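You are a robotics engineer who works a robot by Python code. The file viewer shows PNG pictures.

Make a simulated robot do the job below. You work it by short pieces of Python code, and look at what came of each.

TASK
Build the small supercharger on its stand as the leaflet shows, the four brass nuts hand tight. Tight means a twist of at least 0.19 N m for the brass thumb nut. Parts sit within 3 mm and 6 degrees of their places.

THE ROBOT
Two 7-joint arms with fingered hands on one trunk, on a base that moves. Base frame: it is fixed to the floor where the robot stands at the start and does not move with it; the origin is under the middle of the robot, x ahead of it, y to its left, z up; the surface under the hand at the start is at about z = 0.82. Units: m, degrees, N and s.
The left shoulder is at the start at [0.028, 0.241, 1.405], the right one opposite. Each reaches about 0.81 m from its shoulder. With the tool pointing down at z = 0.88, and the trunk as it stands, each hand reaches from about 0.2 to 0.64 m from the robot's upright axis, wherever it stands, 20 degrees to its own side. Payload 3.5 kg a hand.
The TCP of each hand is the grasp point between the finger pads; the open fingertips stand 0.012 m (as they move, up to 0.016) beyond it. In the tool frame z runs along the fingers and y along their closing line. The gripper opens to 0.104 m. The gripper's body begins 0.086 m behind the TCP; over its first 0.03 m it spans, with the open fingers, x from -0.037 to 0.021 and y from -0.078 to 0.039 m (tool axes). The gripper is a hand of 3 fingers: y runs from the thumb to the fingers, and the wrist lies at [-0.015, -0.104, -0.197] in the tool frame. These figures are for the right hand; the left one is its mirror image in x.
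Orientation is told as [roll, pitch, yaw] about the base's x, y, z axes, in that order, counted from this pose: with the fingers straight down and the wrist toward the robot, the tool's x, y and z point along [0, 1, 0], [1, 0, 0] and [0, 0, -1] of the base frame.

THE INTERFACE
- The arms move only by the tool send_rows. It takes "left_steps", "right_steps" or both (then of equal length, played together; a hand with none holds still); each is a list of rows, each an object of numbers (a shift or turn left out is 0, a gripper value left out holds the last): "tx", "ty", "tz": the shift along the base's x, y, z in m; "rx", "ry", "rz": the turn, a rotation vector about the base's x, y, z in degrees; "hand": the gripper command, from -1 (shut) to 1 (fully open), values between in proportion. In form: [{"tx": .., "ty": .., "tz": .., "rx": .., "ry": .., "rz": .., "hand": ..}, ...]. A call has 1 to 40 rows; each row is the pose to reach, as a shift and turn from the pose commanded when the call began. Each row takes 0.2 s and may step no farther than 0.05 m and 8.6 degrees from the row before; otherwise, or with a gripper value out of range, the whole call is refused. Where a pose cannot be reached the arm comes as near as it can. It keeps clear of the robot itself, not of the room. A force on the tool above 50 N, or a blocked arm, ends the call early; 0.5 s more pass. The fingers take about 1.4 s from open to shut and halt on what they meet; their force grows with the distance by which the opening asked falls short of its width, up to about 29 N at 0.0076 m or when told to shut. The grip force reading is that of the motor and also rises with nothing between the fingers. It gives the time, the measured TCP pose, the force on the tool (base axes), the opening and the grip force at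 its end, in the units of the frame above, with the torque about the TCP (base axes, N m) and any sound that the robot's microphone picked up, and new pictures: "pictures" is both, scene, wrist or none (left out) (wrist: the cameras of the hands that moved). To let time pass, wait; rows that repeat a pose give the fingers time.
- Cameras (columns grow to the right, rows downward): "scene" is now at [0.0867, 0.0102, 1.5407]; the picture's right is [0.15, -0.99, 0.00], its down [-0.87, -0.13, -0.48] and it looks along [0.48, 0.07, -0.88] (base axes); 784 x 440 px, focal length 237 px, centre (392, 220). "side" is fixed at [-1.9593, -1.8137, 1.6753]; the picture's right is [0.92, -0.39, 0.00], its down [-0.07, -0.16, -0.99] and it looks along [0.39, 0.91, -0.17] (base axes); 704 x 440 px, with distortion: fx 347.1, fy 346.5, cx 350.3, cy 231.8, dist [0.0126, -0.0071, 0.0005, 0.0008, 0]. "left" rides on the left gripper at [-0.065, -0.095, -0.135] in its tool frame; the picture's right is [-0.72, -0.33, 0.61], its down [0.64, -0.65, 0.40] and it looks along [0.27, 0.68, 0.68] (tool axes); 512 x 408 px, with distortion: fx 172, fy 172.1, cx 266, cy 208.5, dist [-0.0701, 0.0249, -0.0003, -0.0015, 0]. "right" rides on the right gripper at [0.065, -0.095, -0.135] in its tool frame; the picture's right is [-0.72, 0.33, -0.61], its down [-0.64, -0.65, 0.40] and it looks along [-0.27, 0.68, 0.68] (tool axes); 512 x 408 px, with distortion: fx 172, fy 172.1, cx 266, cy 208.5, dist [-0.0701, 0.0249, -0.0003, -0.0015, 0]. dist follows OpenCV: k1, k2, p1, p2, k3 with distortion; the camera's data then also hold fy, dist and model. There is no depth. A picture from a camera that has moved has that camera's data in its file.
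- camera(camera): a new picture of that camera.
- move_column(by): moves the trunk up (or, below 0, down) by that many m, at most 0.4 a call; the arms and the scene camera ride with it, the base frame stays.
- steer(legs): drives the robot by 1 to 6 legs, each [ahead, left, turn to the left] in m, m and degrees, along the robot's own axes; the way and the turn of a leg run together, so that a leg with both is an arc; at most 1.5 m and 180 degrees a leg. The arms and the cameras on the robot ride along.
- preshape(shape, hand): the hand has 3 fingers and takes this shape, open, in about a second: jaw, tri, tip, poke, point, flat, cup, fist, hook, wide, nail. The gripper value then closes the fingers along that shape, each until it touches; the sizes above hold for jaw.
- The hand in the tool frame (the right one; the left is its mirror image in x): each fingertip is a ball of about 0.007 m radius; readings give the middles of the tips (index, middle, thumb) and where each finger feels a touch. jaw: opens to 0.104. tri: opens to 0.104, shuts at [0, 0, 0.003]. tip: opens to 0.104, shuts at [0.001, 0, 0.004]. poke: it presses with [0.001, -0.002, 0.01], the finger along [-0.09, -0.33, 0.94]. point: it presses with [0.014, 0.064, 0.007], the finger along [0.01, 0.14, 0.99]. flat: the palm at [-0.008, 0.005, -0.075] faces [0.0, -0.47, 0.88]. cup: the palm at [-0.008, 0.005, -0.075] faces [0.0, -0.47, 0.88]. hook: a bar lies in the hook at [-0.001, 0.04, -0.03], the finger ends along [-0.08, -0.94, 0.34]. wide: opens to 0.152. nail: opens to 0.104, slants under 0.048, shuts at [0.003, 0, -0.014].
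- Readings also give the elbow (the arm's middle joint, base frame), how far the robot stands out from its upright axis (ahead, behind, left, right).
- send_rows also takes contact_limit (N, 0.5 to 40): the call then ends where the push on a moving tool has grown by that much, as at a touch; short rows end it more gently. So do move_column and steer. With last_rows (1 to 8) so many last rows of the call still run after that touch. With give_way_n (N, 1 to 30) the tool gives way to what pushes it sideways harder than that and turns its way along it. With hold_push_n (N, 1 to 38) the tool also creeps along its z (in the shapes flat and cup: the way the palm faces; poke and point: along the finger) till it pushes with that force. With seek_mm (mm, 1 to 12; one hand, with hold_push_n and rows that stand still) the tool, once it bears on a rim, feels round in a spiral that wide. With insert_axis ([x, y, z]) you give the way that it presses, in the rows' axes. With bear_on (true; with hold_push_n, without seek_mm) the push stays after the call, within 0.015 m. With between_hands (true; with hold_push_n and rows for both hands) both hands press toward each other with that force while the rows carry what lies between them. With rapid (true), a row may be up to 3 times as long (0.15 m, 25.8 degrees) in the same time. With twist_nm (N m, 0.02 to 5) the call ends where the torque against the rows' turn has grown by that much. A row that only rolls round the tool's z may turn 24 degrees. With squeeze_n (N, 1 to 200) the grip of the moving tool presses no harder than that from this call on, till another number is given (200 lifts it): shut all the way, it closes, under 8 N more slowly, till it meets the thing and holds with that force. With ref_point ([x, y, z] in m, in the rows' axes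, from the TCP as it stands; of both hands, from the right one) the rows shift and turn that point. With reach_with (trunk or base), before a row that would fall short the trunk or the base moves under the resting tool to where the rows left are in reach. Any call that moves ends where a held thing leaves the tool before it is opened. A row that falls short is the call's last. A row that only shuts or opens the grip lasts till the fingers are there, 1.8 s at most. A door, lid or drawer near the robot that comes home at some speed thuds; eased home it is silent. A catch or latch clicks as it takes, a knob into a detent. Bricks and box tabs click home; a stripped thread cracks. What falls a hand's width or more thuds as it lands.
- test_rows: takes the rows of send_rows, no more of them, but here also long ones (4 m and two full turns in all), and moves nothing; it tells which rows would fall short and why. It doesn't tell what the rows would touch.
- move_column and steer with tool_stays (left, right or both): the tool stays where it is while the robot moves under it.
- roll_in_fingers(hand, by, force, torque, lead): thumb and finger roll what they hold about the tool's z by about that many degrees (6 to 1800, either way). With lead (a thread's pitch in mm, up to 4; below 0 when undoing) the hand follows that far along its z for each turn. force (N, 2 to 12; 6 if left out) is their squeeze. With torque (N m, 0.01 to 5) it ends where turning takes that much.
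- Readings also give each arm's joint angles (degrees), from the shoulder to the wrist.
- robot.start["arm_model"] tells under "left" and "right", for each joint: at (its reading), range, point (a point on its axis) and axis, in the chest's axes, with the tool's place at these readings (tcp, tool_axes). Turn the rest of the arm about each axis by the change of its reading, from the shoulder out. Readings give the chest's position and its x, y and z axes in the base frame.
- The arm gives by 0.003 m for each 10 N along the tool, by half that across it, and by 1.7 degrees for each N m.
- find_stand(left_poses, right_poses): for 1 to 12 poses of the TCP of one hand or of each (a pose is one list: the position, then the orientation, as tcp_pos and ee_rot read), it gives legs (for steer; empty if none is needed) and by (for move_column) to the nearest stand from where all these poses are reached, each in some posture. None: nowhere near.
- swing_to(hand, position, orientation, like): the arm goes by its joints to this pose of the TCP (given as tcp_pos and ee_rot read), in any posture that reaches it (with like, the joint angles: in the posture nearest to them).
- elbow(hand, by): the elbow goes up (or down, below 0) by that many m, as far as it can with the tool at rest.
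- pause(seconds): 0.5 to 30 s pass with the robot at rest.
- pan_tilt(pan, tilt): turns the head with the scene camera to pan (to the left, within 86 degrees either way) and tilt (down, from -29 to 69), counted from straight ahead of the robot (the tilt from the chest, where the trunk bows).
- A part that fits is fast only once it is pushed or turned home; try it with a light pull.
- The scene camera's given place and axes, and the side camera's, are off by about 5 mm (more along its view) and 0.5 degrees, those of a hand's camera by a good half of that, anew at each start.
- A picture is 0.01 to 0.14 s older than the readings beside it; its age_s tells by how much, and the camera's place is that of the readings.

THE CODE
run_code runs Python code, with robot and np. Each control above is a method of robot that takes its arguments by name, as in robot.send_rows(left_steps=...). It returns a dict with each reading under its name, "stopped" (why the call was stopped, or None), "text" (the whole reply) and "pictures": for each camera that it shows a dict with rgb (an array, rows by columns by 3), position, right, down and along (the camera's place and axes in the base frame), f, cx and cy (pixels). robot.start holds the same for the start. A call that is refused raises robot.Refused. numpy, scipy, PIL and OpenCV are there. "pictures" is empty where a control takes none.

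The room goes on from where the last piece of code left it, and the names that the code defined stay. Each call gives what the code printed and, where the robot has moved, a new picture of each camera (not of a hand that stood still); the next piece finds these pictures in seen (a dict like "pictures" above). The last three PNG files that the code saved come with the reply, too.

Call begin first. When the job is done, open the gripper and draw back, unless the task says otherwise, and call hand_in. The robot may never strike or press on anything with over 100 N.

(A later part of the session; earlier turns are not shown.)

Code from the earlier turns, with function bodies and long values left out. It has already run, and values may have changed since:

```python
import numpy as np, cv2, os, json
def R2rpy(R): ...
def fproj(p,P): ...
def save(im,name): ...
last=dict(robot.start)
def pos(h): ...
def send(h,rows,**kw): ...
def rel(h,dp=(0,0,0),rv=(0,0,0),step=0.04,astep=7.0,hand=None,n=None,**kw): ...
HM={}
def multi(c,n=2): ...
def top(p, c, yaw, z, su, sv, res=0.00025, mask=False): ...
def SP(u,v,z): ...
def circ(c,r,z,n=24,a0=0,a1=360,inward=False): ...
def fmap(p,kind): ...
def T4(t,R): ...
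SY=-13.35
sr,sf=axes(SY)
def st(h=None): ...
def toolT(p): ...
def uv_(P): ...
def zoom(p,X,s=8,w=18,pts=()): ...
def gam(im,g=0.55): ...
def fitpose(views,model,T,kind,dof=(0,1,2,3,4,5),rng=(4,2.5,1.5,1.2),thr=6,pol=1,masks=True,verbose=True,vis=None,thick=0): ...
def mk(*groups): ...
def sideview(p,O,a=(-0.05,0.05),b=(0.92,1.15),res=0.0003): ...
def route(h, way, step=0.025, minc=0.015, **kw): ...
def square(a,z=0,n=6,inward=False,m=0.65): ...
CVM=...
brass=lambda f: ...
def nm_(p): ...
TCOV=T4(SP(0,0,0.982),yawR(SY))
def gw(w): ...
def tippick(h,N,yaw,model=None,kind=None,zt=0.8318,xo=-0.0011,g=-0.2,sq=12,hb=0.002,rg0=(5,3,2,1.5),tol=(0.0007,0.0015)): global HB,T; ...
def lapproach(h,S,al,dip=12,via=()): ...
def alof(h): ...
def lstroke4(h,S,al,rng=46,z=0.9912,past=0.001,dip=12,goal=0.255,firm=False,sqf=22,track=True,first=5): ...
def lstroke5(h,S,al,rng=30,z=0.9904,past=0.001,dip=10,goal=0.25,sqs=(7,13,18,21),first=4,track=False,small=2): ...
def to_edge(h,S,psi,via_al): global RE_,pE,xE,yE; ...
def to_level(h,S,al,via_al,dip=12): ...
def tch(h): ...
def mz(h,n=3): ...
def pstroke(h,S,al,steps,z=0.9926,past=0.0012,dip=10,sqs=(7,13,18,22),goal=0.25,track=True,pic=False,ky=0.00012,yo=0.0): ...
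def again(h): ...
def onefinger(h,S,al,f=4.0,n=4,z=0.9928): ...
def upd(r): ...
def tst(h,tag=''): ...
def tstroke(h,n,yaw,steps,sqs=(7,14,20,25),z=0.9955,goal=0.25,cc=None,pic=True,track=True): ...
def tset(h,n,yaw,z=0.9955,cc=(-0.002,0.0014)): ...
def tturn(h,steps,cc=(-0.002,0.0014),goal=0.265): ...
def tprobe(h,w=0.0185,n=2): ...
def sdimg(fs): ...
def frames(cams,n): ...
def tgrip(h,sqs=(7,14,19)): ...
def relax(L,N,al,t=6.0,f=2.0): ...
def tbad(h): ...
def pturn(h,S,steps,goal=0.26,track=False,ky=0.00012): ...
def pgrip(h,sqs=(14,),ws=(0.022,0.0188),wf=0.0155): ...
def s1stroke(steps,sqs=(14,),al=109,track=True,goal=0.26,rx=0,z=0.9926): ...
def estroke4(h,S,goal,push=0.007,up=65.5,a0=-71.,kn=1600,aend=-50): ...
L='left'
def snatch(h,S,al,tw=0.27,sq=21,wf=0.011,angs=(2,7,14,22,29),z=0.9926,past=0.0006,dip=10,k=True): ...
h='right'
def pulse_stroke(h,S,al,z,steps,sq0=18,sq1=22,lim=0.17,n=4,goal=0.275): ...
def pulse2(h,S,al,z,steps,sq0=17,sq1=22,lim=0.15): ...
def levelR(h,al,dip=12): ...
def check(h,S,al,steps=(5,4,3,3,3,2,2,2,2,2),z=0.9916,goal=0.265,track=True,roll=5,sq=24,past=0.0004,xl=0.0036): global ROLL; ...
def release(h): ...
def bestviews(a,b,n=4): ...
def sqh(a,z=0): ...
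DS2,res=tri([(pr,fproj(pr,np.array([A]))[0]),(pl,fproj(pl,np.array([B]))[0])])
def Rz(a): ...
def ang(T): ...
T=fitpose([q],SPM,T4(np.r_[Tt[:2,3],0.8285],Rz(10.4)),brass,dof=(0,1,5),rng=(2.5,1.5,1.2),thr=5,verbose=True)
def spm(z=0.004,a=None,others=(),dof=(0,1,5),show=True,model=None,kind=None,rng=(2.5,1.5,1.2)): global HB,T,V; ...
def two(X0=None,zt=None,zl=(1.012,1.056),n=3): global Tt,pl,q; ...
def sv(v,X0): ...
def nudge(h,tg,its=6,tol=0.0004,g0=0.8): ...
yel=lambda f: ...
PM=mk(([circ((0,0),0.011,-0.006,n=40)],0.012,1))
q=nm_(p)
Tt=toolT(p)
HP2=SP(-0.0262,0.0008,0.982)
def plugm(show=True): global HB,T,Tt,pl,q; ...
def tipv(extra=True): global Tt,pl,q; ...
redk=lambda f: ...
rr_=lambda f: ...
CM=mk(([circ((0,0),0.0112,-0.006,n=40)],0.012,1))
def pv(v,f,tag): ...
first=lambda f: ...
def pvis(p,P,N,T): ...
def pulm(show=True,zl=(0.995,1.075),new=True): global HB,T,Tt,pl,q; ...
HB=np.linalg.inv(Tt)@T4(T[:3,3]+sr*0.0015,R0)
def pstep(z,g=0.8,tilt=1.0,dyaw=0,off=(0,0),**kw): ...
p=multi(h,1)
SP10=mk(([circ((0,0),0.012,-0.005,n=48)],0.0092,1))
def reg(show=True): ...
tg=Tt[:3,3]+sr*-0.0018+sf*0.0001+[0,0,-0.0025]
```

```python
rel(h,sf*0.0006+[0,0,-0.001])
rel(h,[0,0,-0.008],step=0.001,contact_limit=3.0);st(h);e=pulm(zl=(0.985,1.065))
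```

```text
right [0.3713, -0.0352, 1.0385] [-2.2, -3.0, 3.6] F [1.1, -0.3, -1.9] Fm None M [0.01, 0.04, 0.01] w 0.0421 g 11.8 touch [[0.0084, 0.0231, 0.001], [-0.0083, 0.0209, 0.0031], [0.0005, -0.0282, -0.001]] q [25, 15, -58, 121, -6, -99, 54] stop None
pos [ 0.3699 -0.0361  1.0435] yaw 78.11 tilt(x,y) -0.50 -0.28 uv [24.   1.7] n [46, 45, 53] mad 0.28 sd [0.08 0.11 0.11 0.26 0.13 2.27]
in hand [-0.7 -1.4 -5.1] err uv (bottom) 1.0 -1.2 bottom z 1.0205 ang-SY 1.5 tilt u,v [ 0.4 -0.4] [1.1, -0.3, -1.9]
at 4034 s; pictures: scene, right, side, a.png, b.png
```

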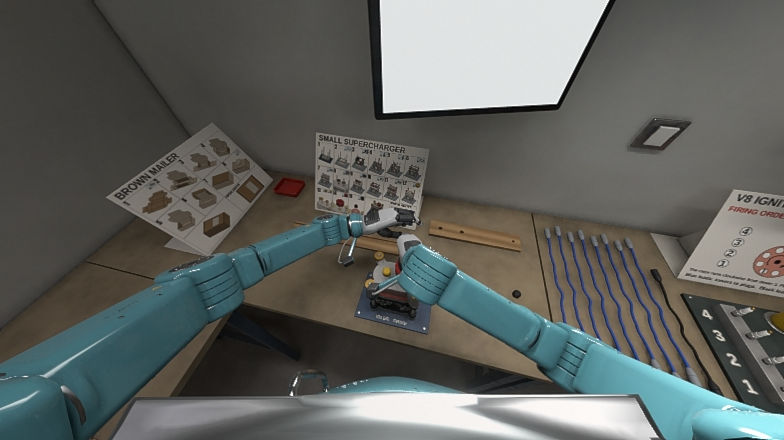

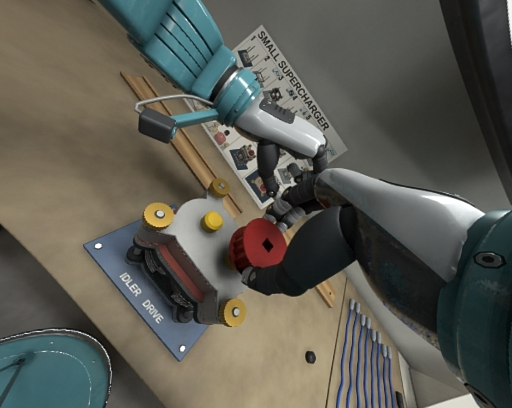

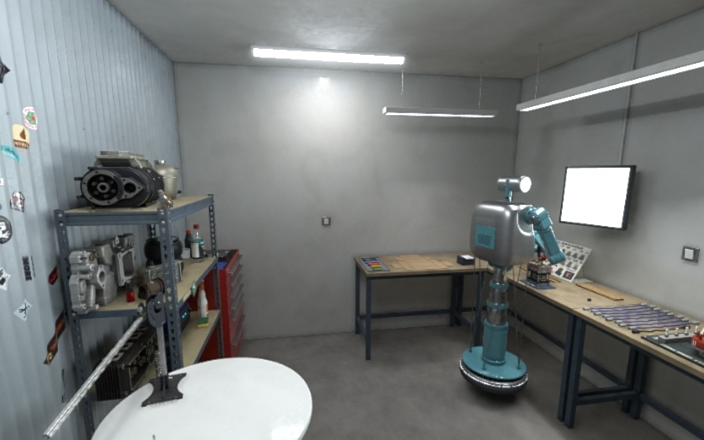

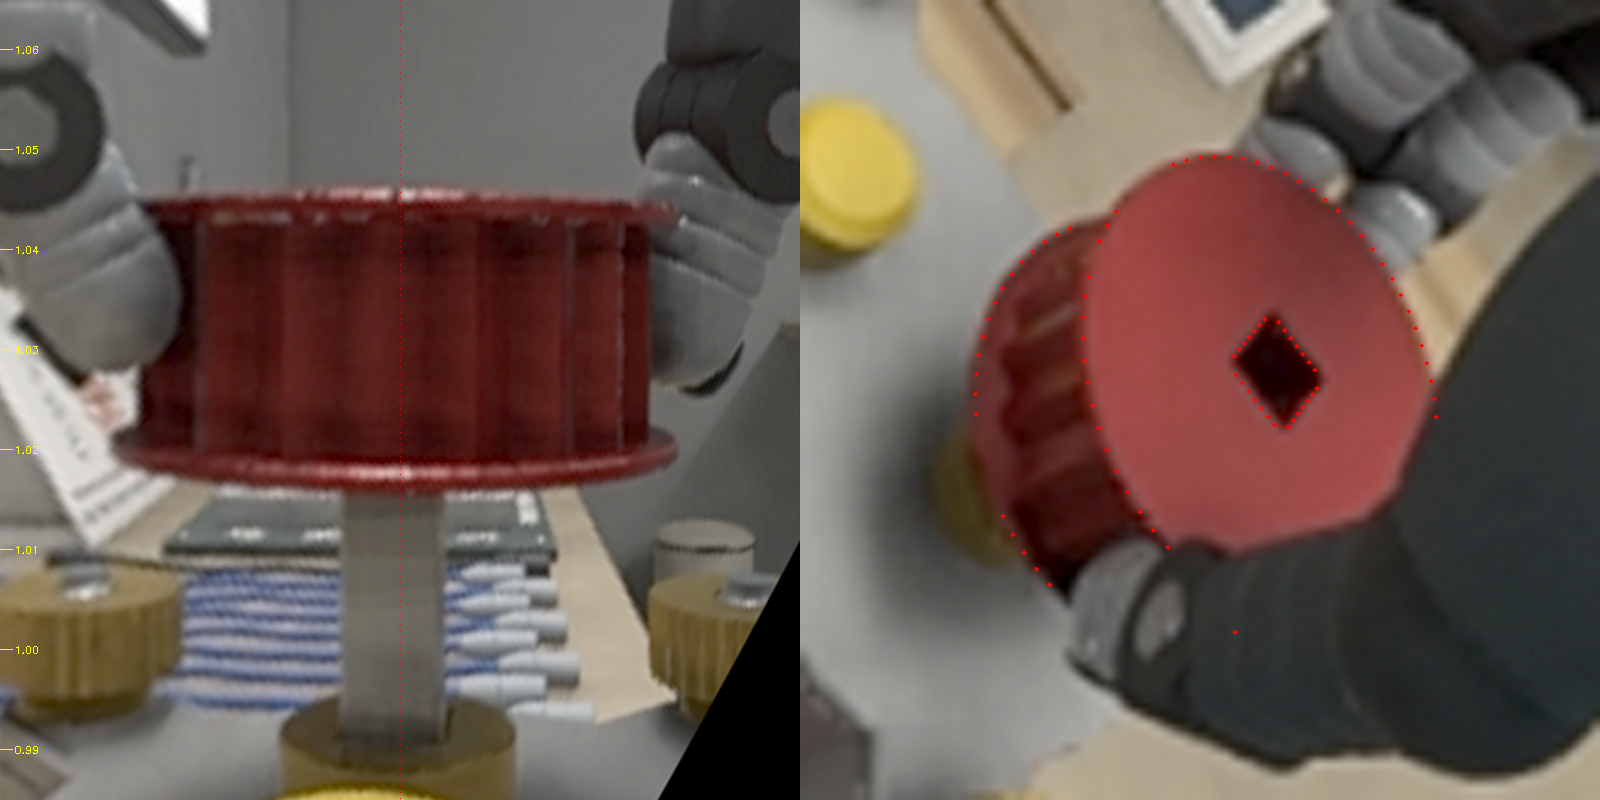

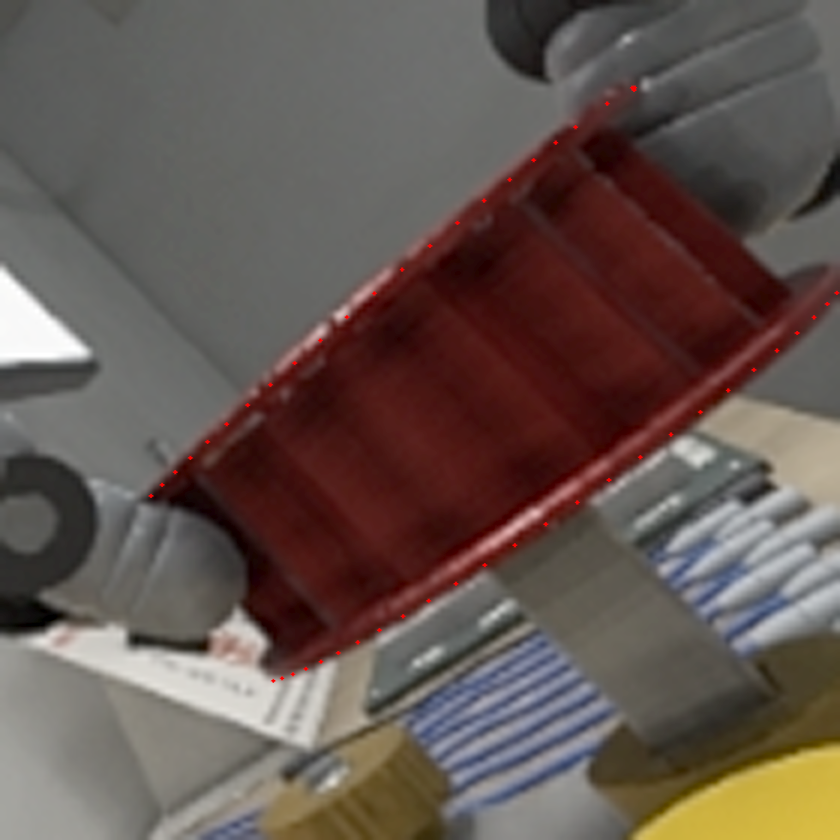

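```python
rel(h,sr*0.0004-sf*0.0006+[0,0,-0.012],step=0.002,contact_limit=4.0);st(h)
if not last['stopped']:
    e=pulm(False);B=T[:3,3]-T[:3,2]*0.023
    rel(h,np.r_[e[:2]*0.4,0.9945-B[2]],step=0.002,contact_limit=4.0);st(h)
e=pulm(zl=(0.975,1.055))
```

```text
right [0.3717, -0.0367, 1.0258] [-2.2, -3.0, 3.6] F [-0.3, -1.2, -1.0] Fm None M [-0.02, -0.02, -0.03] w 0.0419 g 11.7 touch [[0.0079, 0.0225, 0.0015], [-0.0083, 0.0208, 0.0037], [0.0011, -0.0281, -0.0012]] q [24, 15, -59, 119, -7, -97, 55] stop None
pos [ 0.3692 -0.0362  1.0314] yaw 66.57 tilt(x,y) -0.16 1.09 uv [24.3  1.2] n [49, 39, 56] mad 0.34 sd [0.12 0.13 0.08 0.29 0.27 1.76]
in hand [ 0.3 -1.9 -5.8] err uv (bottom) 0.2 -0.6 bottom z 1.0084 ang-SY -10.1 tilt u,v [-1.  -0.4] [-0.3, -1.2, -1.0]
right [0.3689, -0.0369, 1.0127] [-2.2, -3.0, 3.6] F [0.2, -0.5, -1.1] Fm None M [-0.01, 0.01, 0.02] w 0.0418 g 11.7 touch [[0.0081, 0.0239, 0.0014], [-0.0073, 0.0202, 0.0033], [0.0012, -0.0282, -0.0011]] q [23, 16, -60, 118, -8, -94, 56] stop None
pos [ 0.3681 -0.0366  1.0177] yaw 86.82 tilt(x,y) -0.01 0.11 uv [24.9  0.1] n [45, 41, 49] mad 0.24 sd [0.08 0.1  0.05 0.2  0.12 1.77]
in hand [ 0.2 -1.3 -5.2] err uv (bottom) 0.0 0.6 bottom z 0.9947 ang-SY 10.2 tilt u,v [-0.1 -0. ] [0.2, -0.5, -1.1]
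at 4038 s; pictures: scene, right, side, a.png, b.png
```

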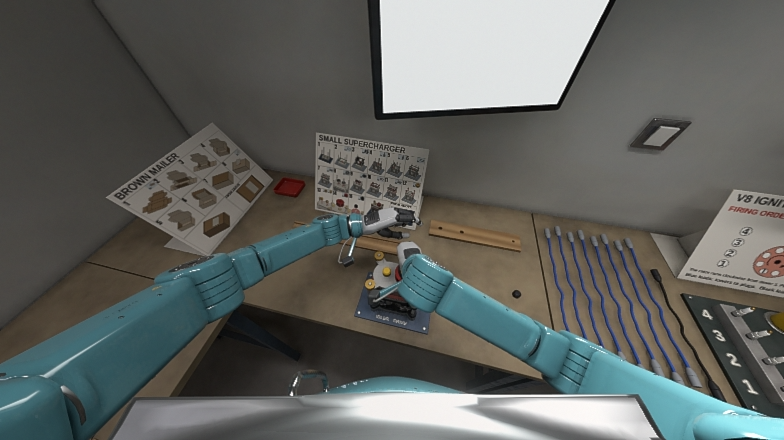

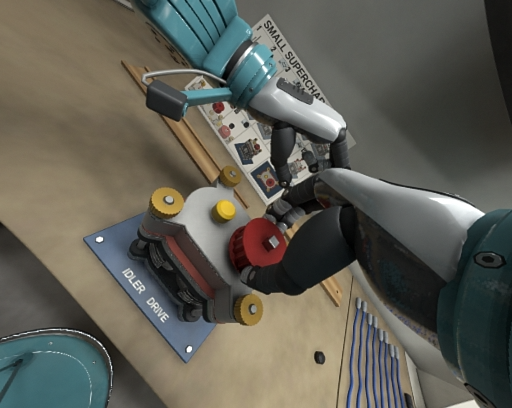

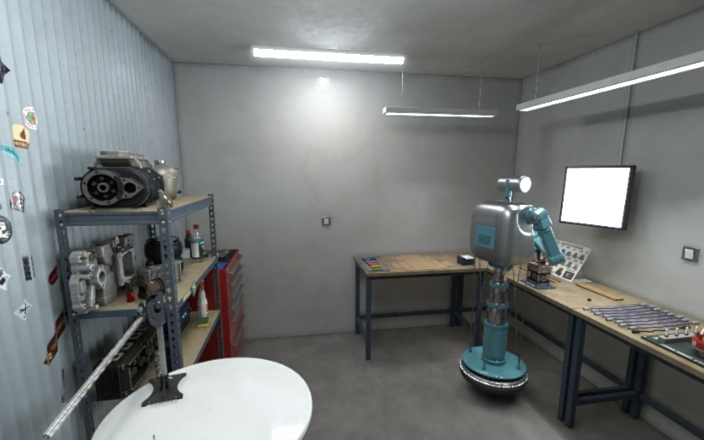

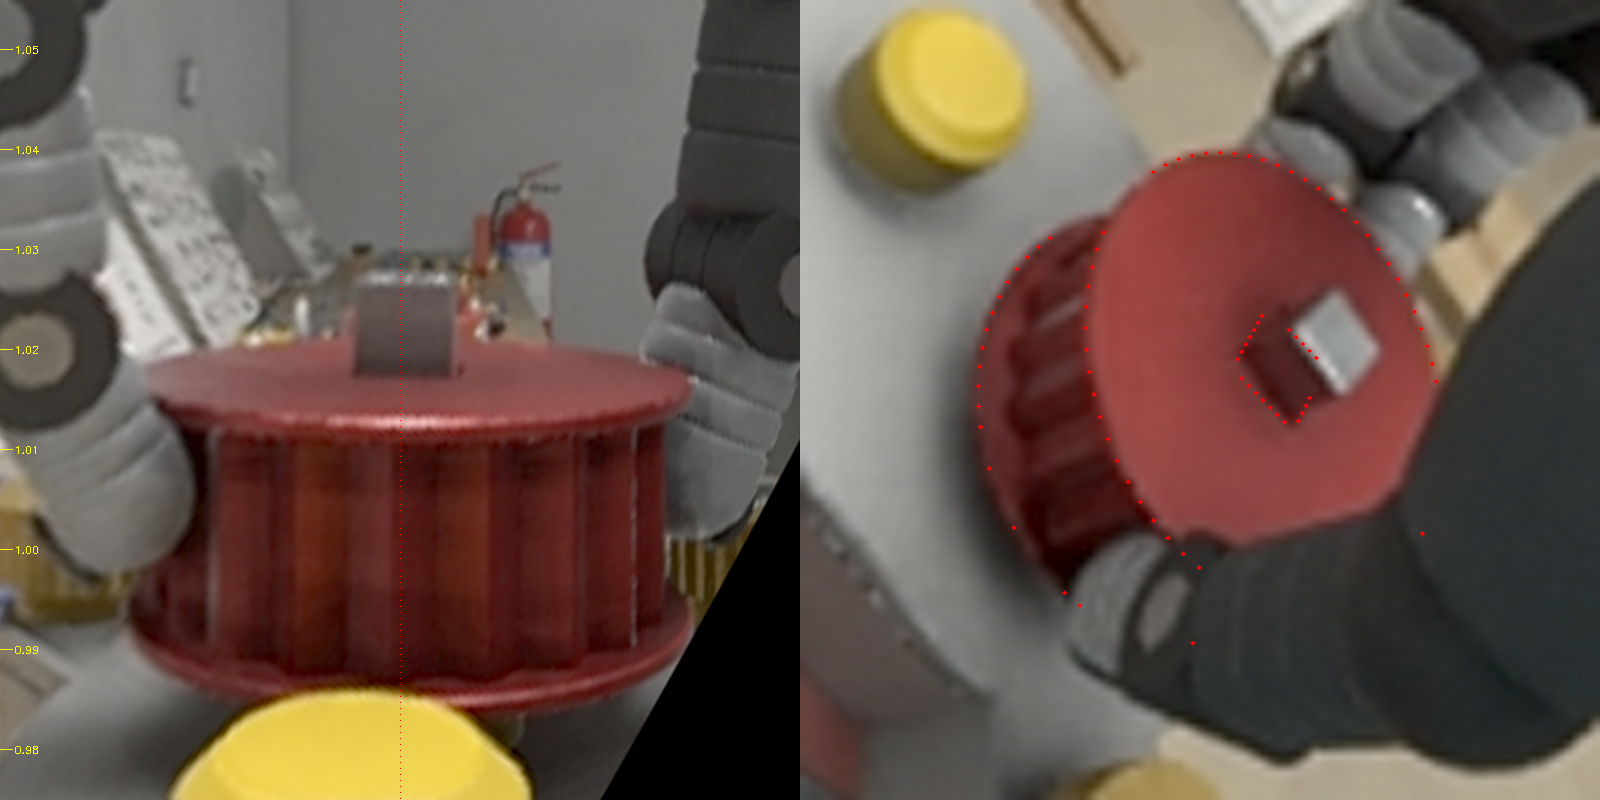

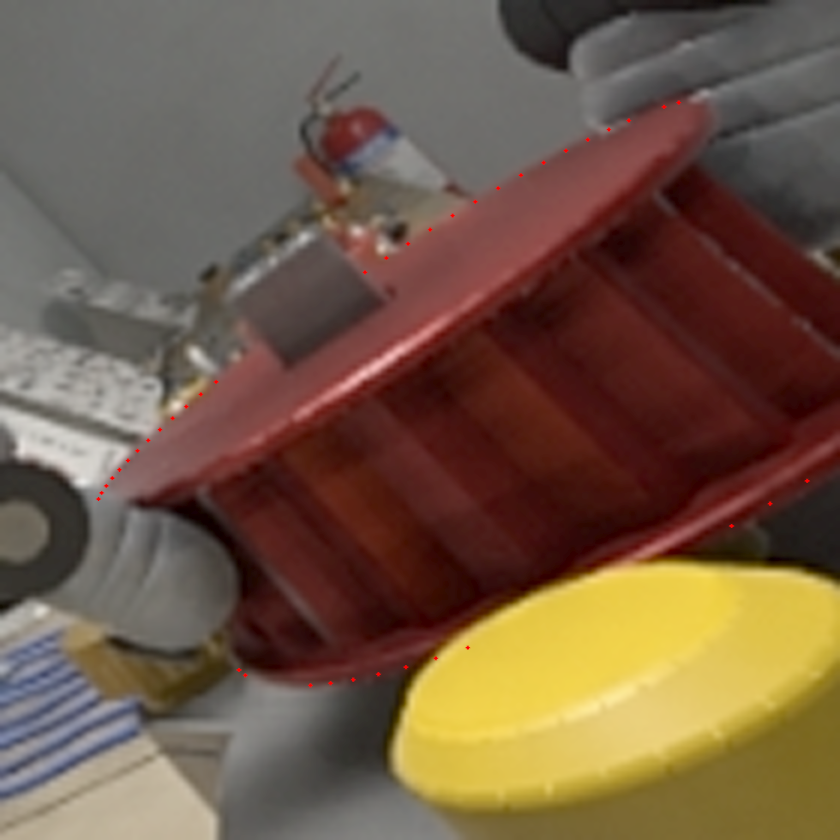

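```python
rel(h,[0,0,-0.0035],step=0.001,contact_limit=3.0);st(h)
send(h,[{'hand':gw(0.068)}]*4);st(h);print(last['right_fingertips'])
rel(h,[0,0,0.045],step=0.006,contact_limit=3);st(h)
VS=[nm_(multi(h,4))];pl=nm_(multi(L,3))
a=gam(sideview(pl,DS2,a=(-0.04,0.04),b=(0.975,1.055),res=0.0001),0.65)[:800,:800]
save(np.hstack([a,gam(top(VS[0],DS2,SY,1.027,0.012,0.012,0.00003),0.7)[:800,:800]]),'a.png')
```

```text
>>  | stopped in row 4 (right hand): the force on the tool changed by as much as was asked; the commanded pose now lies on the row's line, as far along as the tool got
STOPPED: stopped in row 4 (right hand): the force on the tool changed by as much as was asked; the commanded pose now lies on the row's line, as far along as the tool got
right [0.3687, -0.0353, 1.0114] [-2.2, -3.0, 3.6] F [1.0, -0.2, 0.3] Fm None M [-0.04, 0.01, -0.03] w 0.0418 g 11.8 touch [[0.0076, 0.0241, 0.0018], [-0.0075, 0.021, 0.0036], [-0.0005, -0.0273, -0.0006]] q [23, 16, -60, 118, -8, -94, 56] stop stopped in row 4 (right hand): the force on the tool changed by as much as was asked; the commanded pose now lies on the row's line, as far along as the tool got
right [0.3687, -0.0353, 1.0113] [-2.2, -3.0, 3.6] F [0.1, -0.2, -0.3] Fm [0.07, -0.13, 0.18] M [0.02, 0.01, -0.03] w 0.0696 g 0.1 touch None q [23, 16, -60, 118, -8, -94, 56] stop None
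[[0.0087, 0.0408, 0.0043], [-0.0085, 0.0408, 0.0038], [0.0001, -0.0433, 0.0025]]
right [0.3688, -0.0341, 1.0543] [-2.0, -3.2, 3.7] F [-0.3, -0.1, -0.5] Fm None M [0.01, 0.01, -0.02] w 0.0696 g 0.1 touch None q [26, 14, -57, 123, -6, -102, 53] stop None
at 4044 s; pictures: scene, right, side, a.png
```

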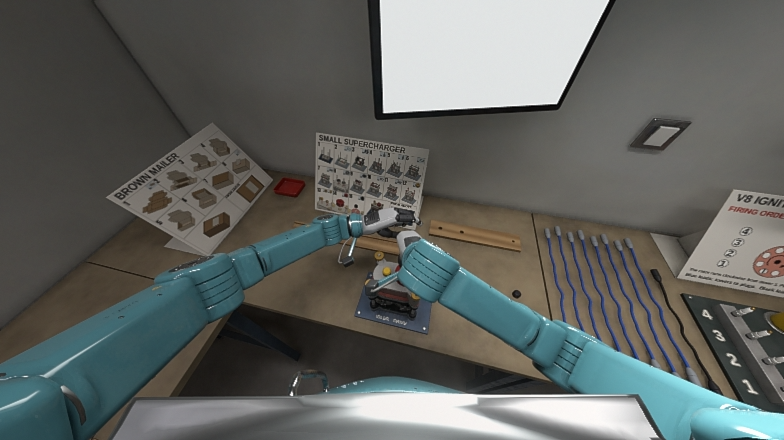

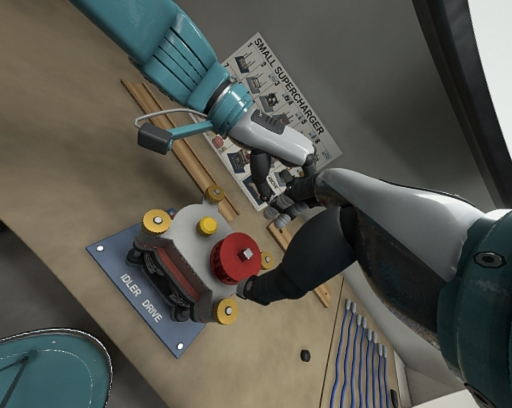

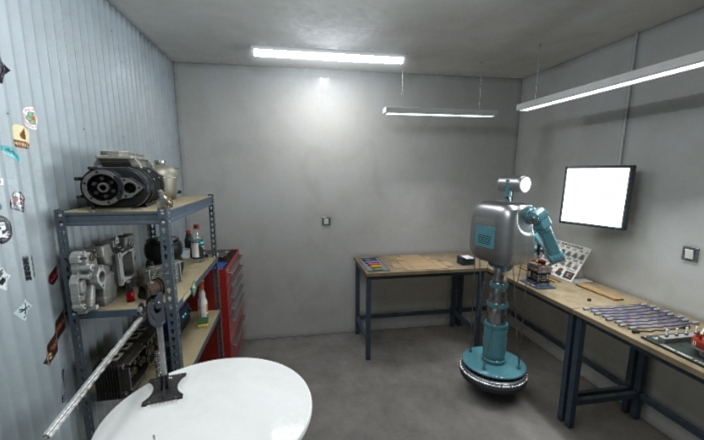

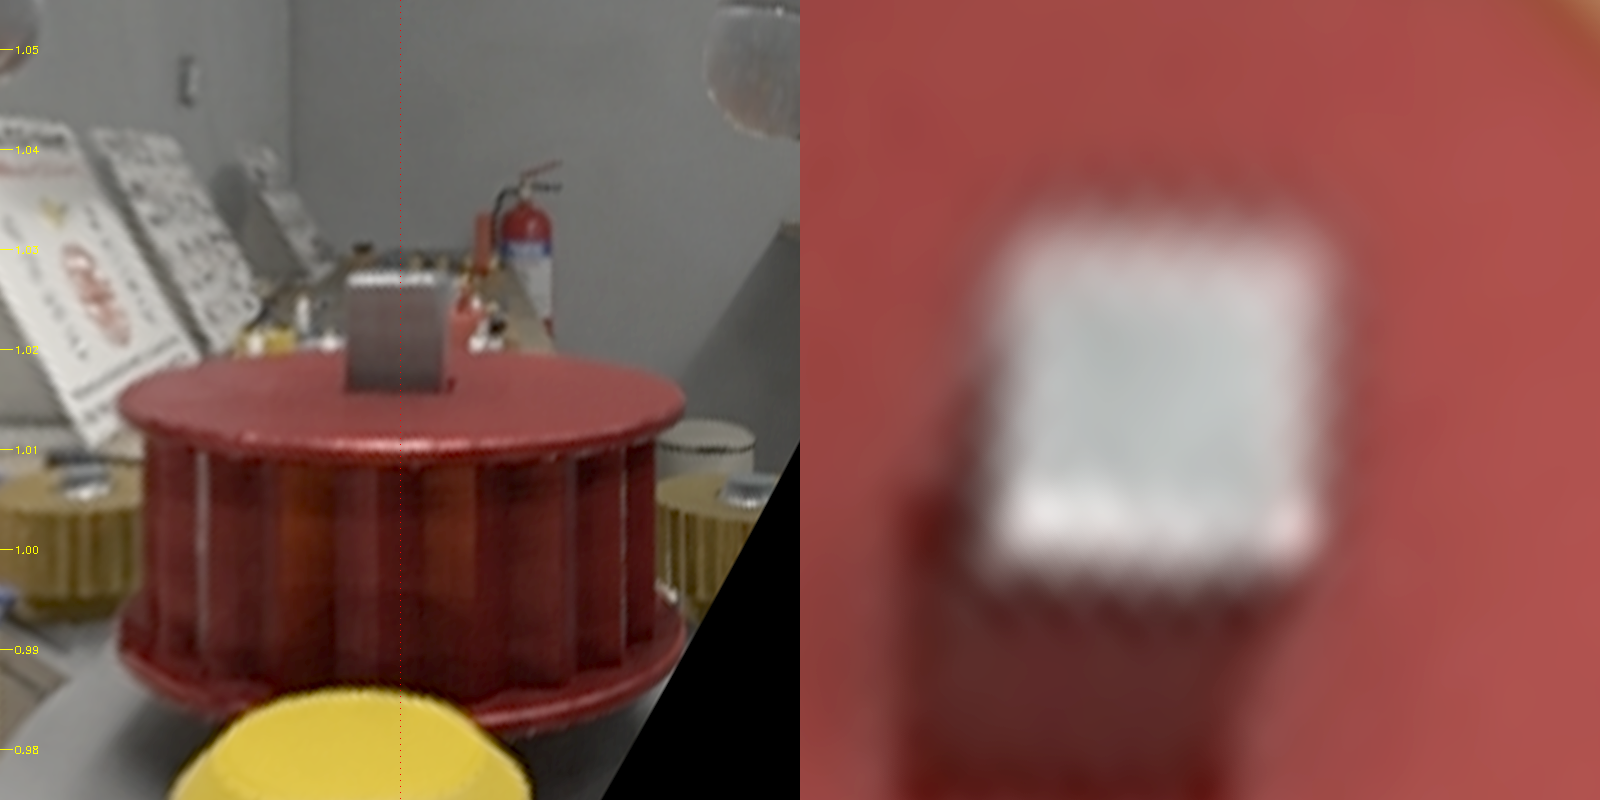

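```python
grn=lambda f:f[...,1]*0.8
SQ2=mk((square(0.0047,0,n=7,m=0.7),0,1))
t=fitpose(VS,SQ2,T4(DS2,Rz(SY)),grn,dof=(0,1,5),rng=(2,1.5,1.2),thr=4,verbose=False);print(uv_(t[:3,3])*1000,ang(t)-SY)
ok=route(h,[(np.r_[DS2[:2],1.065],[0,0,10]),(np.array([0.39,-0.17,1.06]),[0,0,10]),(np.array([0.39,-0.36,0.93]),[0,0,10])],step=0.03,minc=0.008);st(h)
upd(robot.preshape(shape='tip',hand=h));send(h,[{'hand':gw(0.037)}]*4)
CC=np.array([0.3894,-0.3925,0.8318])
ok=ok and tippick(h,CC,5,model=CM,kind='dark',zt=0.8334,xo=-0.0006,g=gw(0.037),sq=11,hb=-0.0015); print(ok)
```

```text
[  23.7372    0.7506 1027.0266] -1.7958999363635026
worst (0.043, 'drive', 1, array([ 0.369, -0.035,  1.06 ]))
goto err [-0.      0.0026 -0.0021] [-0.2 -0.2 -0.1]
right [0.3895, -0.3612, 0.931] [-0.4, -0.1, 10.0] F [-0.1, 0.3, -0.1] Fm None M [0.02, 0.01, 0.0] w 0.0696 g 0.0 touch None q [0, 61, -28, 104, 34, -38, 28] stop None
worst (0.235, 'nuts', 9, array([ 0.389, -0.377,  0.902]))
pos [ 0.3891 -0.3919  0.8318] yaw 90.00 tilt(x,y) 0.00 0.00 uv [365.7 102.6] n [40] mad 0.17 sd [0.06 0.06]
in hand [-0.1  1.   4.4] dz -2.8 [0.7, -0.5, 0.6]
in hand [-0.2  0.7  2.6] dz -1.0 [0.5, 0.1, 1.1]
in hand [-0.1  0.4  1.1] dz 0.5 [0.6, 0.3, 0.2]
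right [0.389, -0.392, 0.8332] [-0.2, -0.4, 4.9] F [-0.2, 0.1, 0.0] Fm [0.04, -0.05, -0.13] M [0.03, -0.03, 0.02] w 0.0212 g 11.6 touch [[0.0, 0.012, 0.0018], None, [0.001, -0.0109, 0.001]] q [3, 49, -33, 81, 32, -25, 23] stop None
[[0.0015, 0.0162, 0.0027], [-0.0092, -0.0028, -0.0564], [-0.0006, -0.0166, 0.002]]
right [0.3888, -0.3909, 0.8617] [-0.2, -0.4, 4.9] F [-0.4, -0.3, 1.0] Fm None M [-0.01, 0.0, 0.0] w 0.0212 g 10.8 touch [[0.0005, 0.0118, 0.0015], None, [0.0015, -0.011, 0.0008]] q [0, 53, -30, 88, 32, -29, 26] stop None
pos [ 0.3916 -0.3912  0.8604] yaw 90.00 tilt(x,y) 0.00 0.00 uv [364.5 104.9] n [33] mad 0.15 sd [0.07 0.06]
[-1.1599  1.931   1.5166]
True
at 4060 s; pictures: scene, right, side, a.png
```

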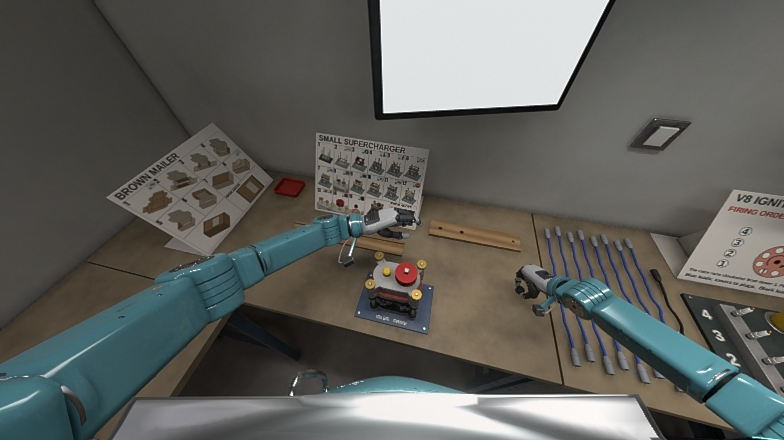

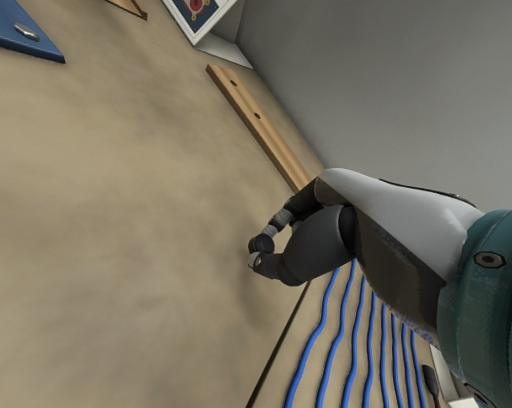

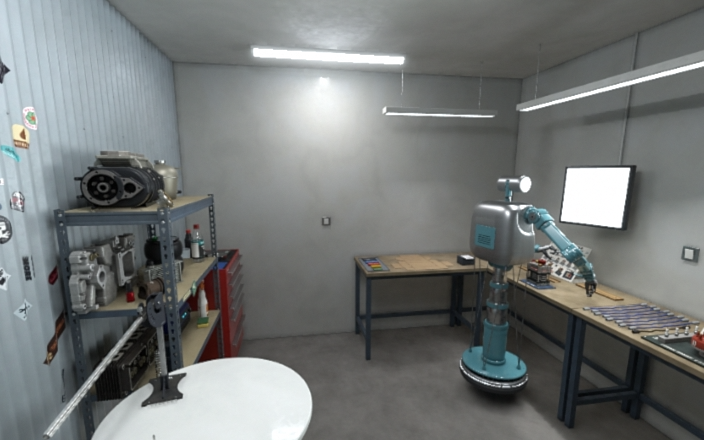

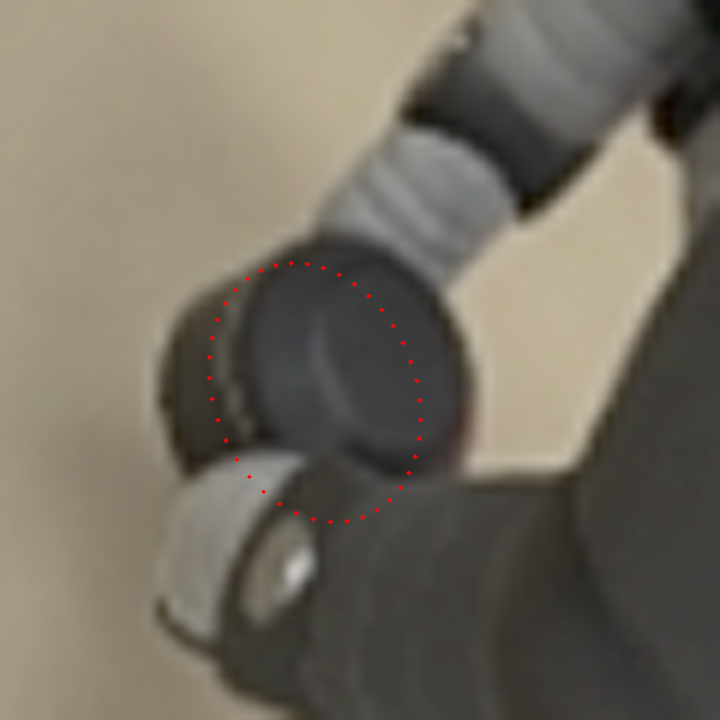

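```python
ok=route(h,[(np.array([0.40,-0.26,0.90]),[0,0,15]),(np.array([0.39,-0.18,1.02]),[0,0,20]),(np.array([0.385,-0.13,1.08]),[0,0,20]),(SP(0.012,0.0,1.105),[0,0,20])],step=0.025,minc=0.008);st(h)
p=multi(h,3);q=nm_(p);Tt=toolT(p);pl=nm_(multi(L,5));X=Tt[:3,3]-[0,0,0.012]
save(np.hstack([gam(zoom(pl,X,s=8,w=50),0.5),gam(top(pl,X,SY,X[2],0.02,0.02,0.00005),0.45)[:800,:800]]),'a.png');print(fproj(pl,np.array([X])))
```

```text
worst (0.078, 'nuts', 0, array([ 0.39, -0.18,  1.02]))
right [0.3706, -0.0252, 1.1058] [-0.2, 0.2, 19.7] F [-0.8, 0.3, 0.7] Fm None M [-0.01, 0.02, -0.01] w 0.0212 g 11.0 touch [[0.0005, 0.0118, 0.0023], None, [0.0004, -0.0107, 0.0005]] q [33, 14, -51, 127, 13, -103, 41] stop None
[[315.0317  81.6235]]
at 4066 s; pictures: scene, right, side, a.png
```

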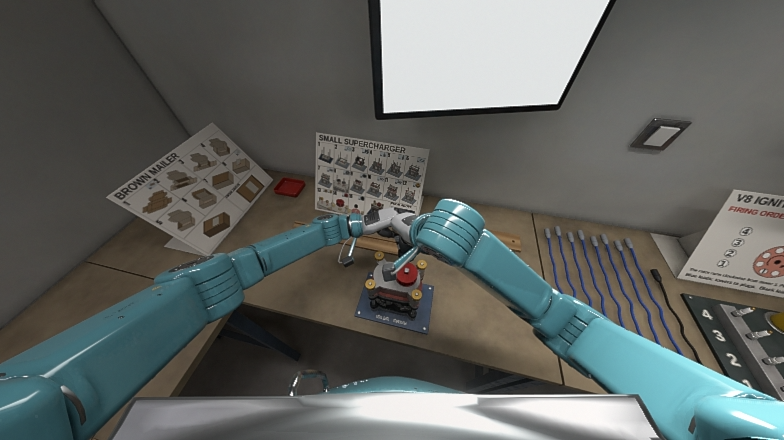

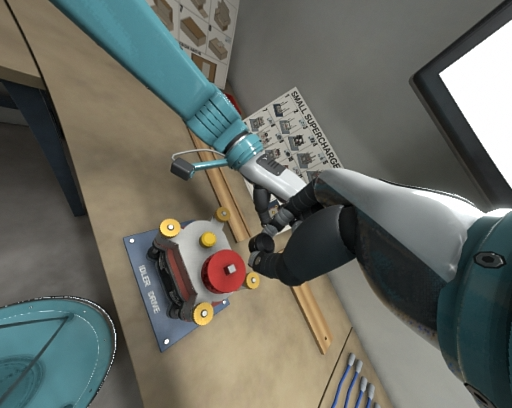

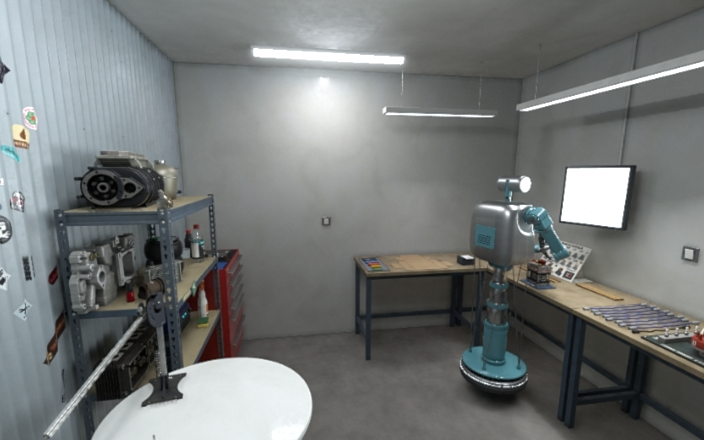

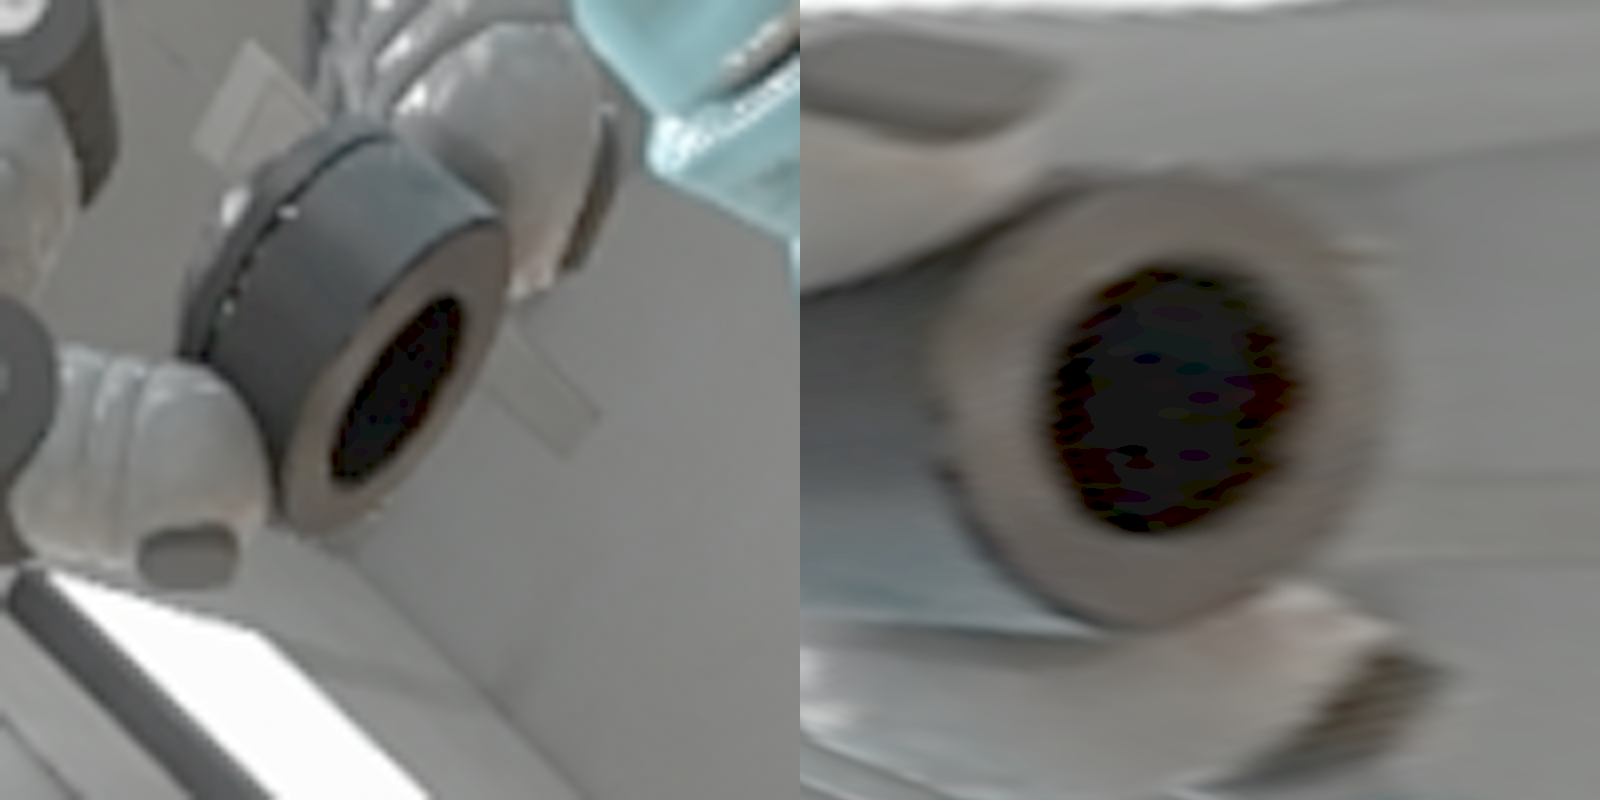

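```python
DS3=SP(0.0244,0.0007,1.027)
ok=route(h,[(np.r_[DS3[:2],1.065],[0,0,15]),(np.r_[DS3[:2],1.046],[0,0,15])],step=0.012,minc=0.004);st(h)
def capv(zl=(1.012,1.058)):
    global q,pl,Tt
    p=multi(h,3);q=nm_(p);Tt=toolT(p);pl=nm_(multi(L,3))
    a=gam(sideview(pl,DS3,a=(-0.02,0.02),b=zl,res=0.00005),0.55)[:900,:800]
    c=gam(sideview(q,DS3,a=(-0.02,0.02),b=(0.98,1.07),res=0.00005),0.55)[:1800,:800];c=cv2.resize(c,(800,900),interpolation=cv2.INTER_AREA)
    save(np.hstack([a,c]),'a.png');print('TCP',(uv_(Tt[:3,3])*1000).round(1),'cams',uv_(np.array(pl['position'])).round(3),uv_(np.array(q['position'])).round(3),last['right_wrist_force'])
capv()
```

```text
worst (0.03, 'drive', 1, array([ 0.369, -0.036,  1.046]))
goto err [0.002  0.0033 0.001 ] [-0.2 -0.1 -0.1]
goto err [-0.0037 -0.0024  0.0004] [-0.2 -0.1 -0.3]
right [0.3725, -0.0338, 1.0456] [0.2, 0.0, 15.3] F [0.0, 0.5, -0.9] Fm None M [-0.04, 0.01, -0.01] w 0.0205 g 10.7 touch [[0.0002, 0.0121, 0.0016], None, [-0.0003, -0.0105, 0.0011]] q [26, 18, -54, 122, 6, -93, 45] stop None
TCP [  21.6    3.2 1045.8] cams [-0.106 -0.006  1.038] [ 0.008 -0.109  1.175] [0.0, 0.5, -0.9]
at 4068 s; pictures: scene, right, side, a.png
```

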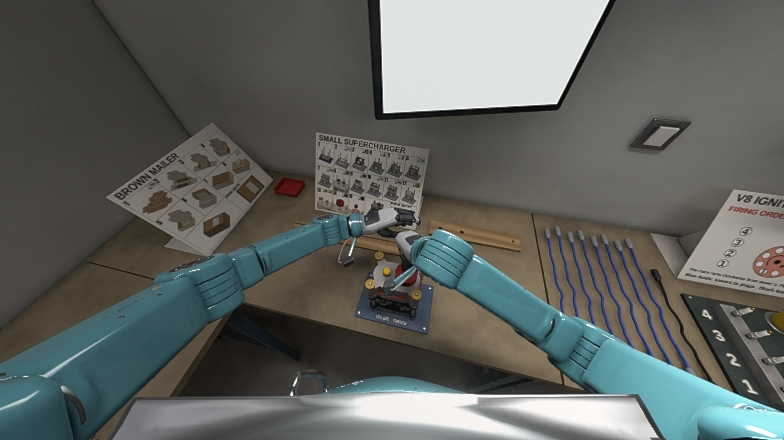

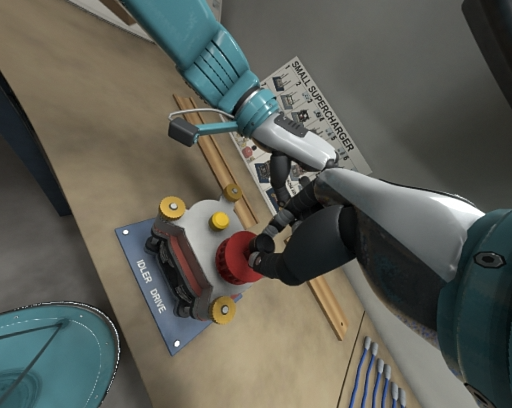

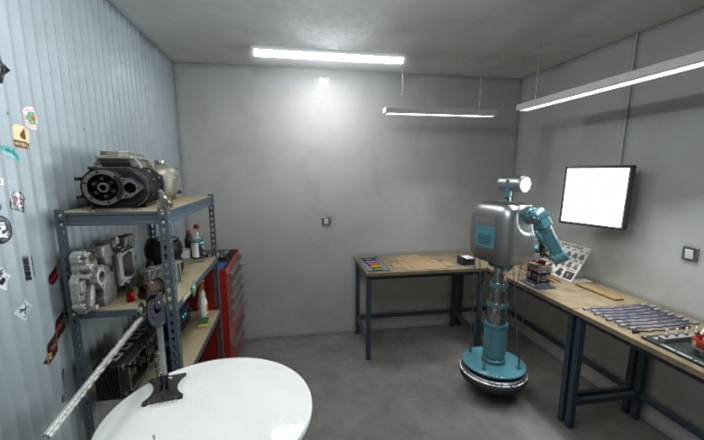

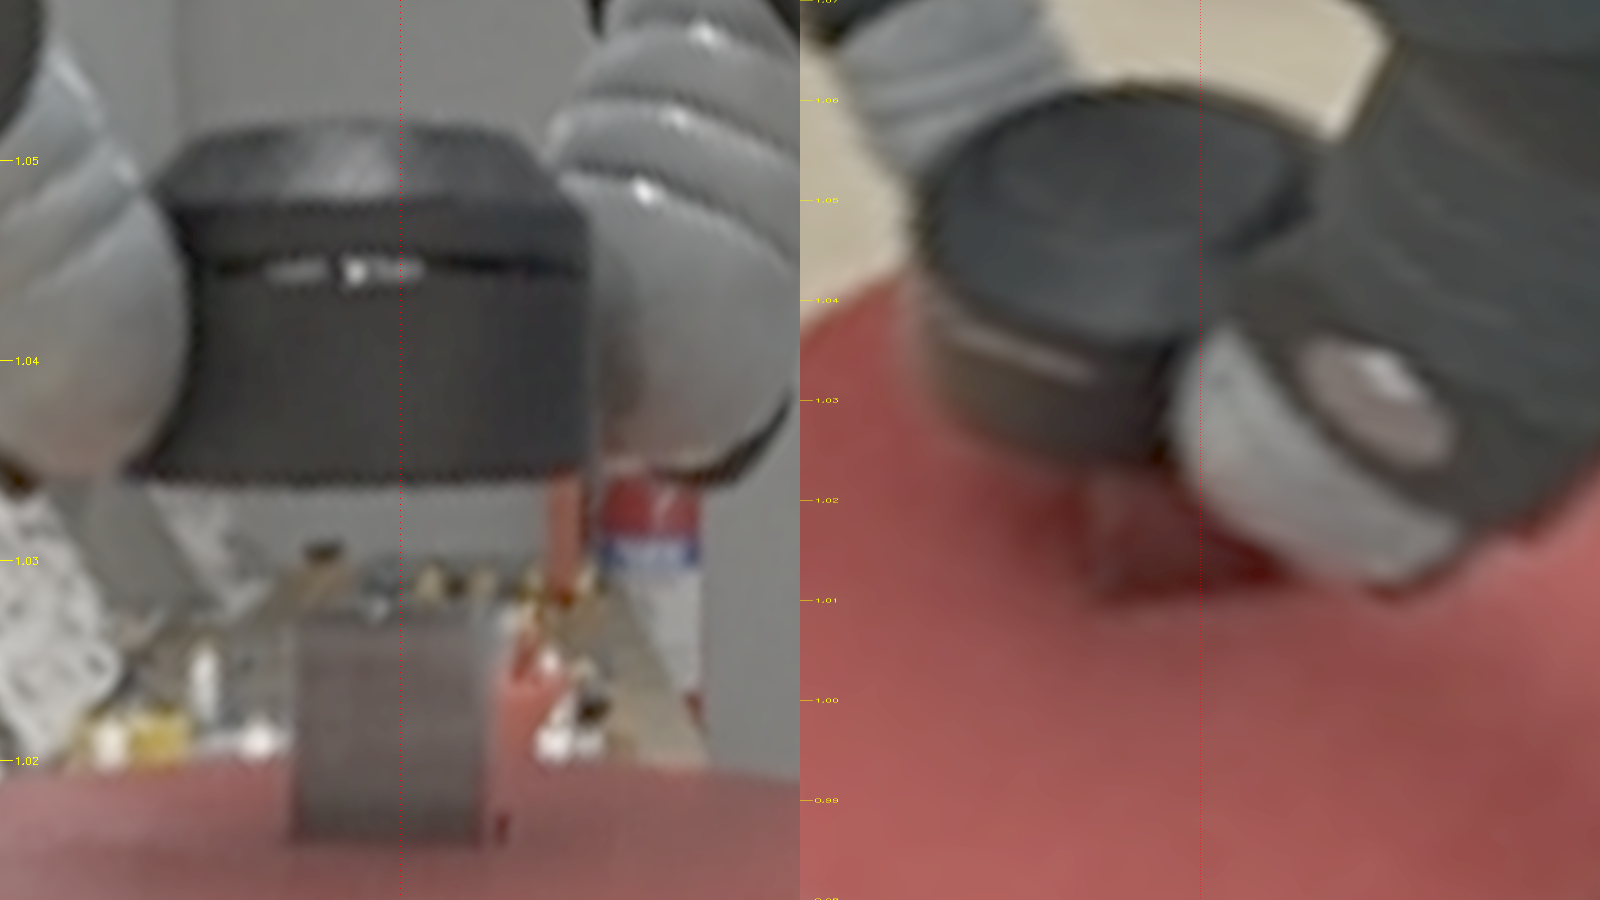

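```python
tg=Tt[:3,3]+sr*0.0028-sf*0.0019+[0,0,-0.004]
nudge(h,tg,its=5,tol=0.0004);capv()
PTOP=mk(([circ((0,0),0.0279,-0.0003,n=72)],0,1))
def capfit():
    v=pv(q,redk,'x');v['mask']=HM[h]
    def vs(p,P,N,T):
        d=np.array(p['position'])-T[:3,3];d[2]=0;d/=np.linalg.norm(d);return (N@d)<0.1
    v2=pv(q,rr_,'y');v2['mask']=HM[h]
    def vs2(p,P,N,T): return vs(p,P,N,T) if p['tag']=='x' else ~vs(p,P,N,T)
    Tq=fitpose([v,v2],PTOP,T4(np.r_[DS3[:2],1.0158],np.eye(3)),first,dof=(0,1),rng=(2.5,2,1.5,1.2),thr=5,vis=vs2);o=np.vstack([a[1] for a in fitpose.obs])+Tq[:3,3]
    CM2=mk(([circ((0,0),0.0114,0.0063,n=48)],0.0126,1))
    Tk=fitpose([q],CM2,T4(Tt[:3,3]+[0,0,-0.0115],np.eye(3)),'dark',dof=(0,1),rng=(2.5,2,1.5,1.2),thr=5);o=np.vstack([o,fitpose.obs[0][1]+Tk[:3,3]])
    d=Tk[:3,3]-Tq[:3,3];dR=DS3-np.array(q['position']);dR[2]=0;dR/=np.linalg.norm(dR);eR=np.array([dR[1],-dR[0],0])
    print('cap-pulley uv',round(d@sr*1000,2),round(d@sf*1000,2),'lateral R',round(d@eR*1000,2))
    save(gam(zoom(q,DS3,s=10,w=45,pts=o),0.6),'b.png')
capfit()
```

```text
nudge err [-0.3 -0.1  0.1] 4
TCP [  24.2    1.5 1041.8] cams [-0.105 -0.006  1.038] [ 0.011 -0.111  1.171] [-0.3, -0.4, 0.0]
pos [ 0.3679 -0.0361  1.0158] yaw 90.00 tilt(x,y) 0.00 0.00 uv [24.4 -0.2] n [9, 26] mad 0.27 sd [0.35 0.16]
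pos [ 0.3702 -0.0365  1.0303] yaw 90.00 tilt(x,y) 0.00 0.00 uv [24.4  2.2] n [37] mad 0.18 sd [0.08 0.08]
cap-pulley uv -0.08 2.39 lateral R -0.37
at 4070 s; pictures: scene, right, side, a.png, b.png
```

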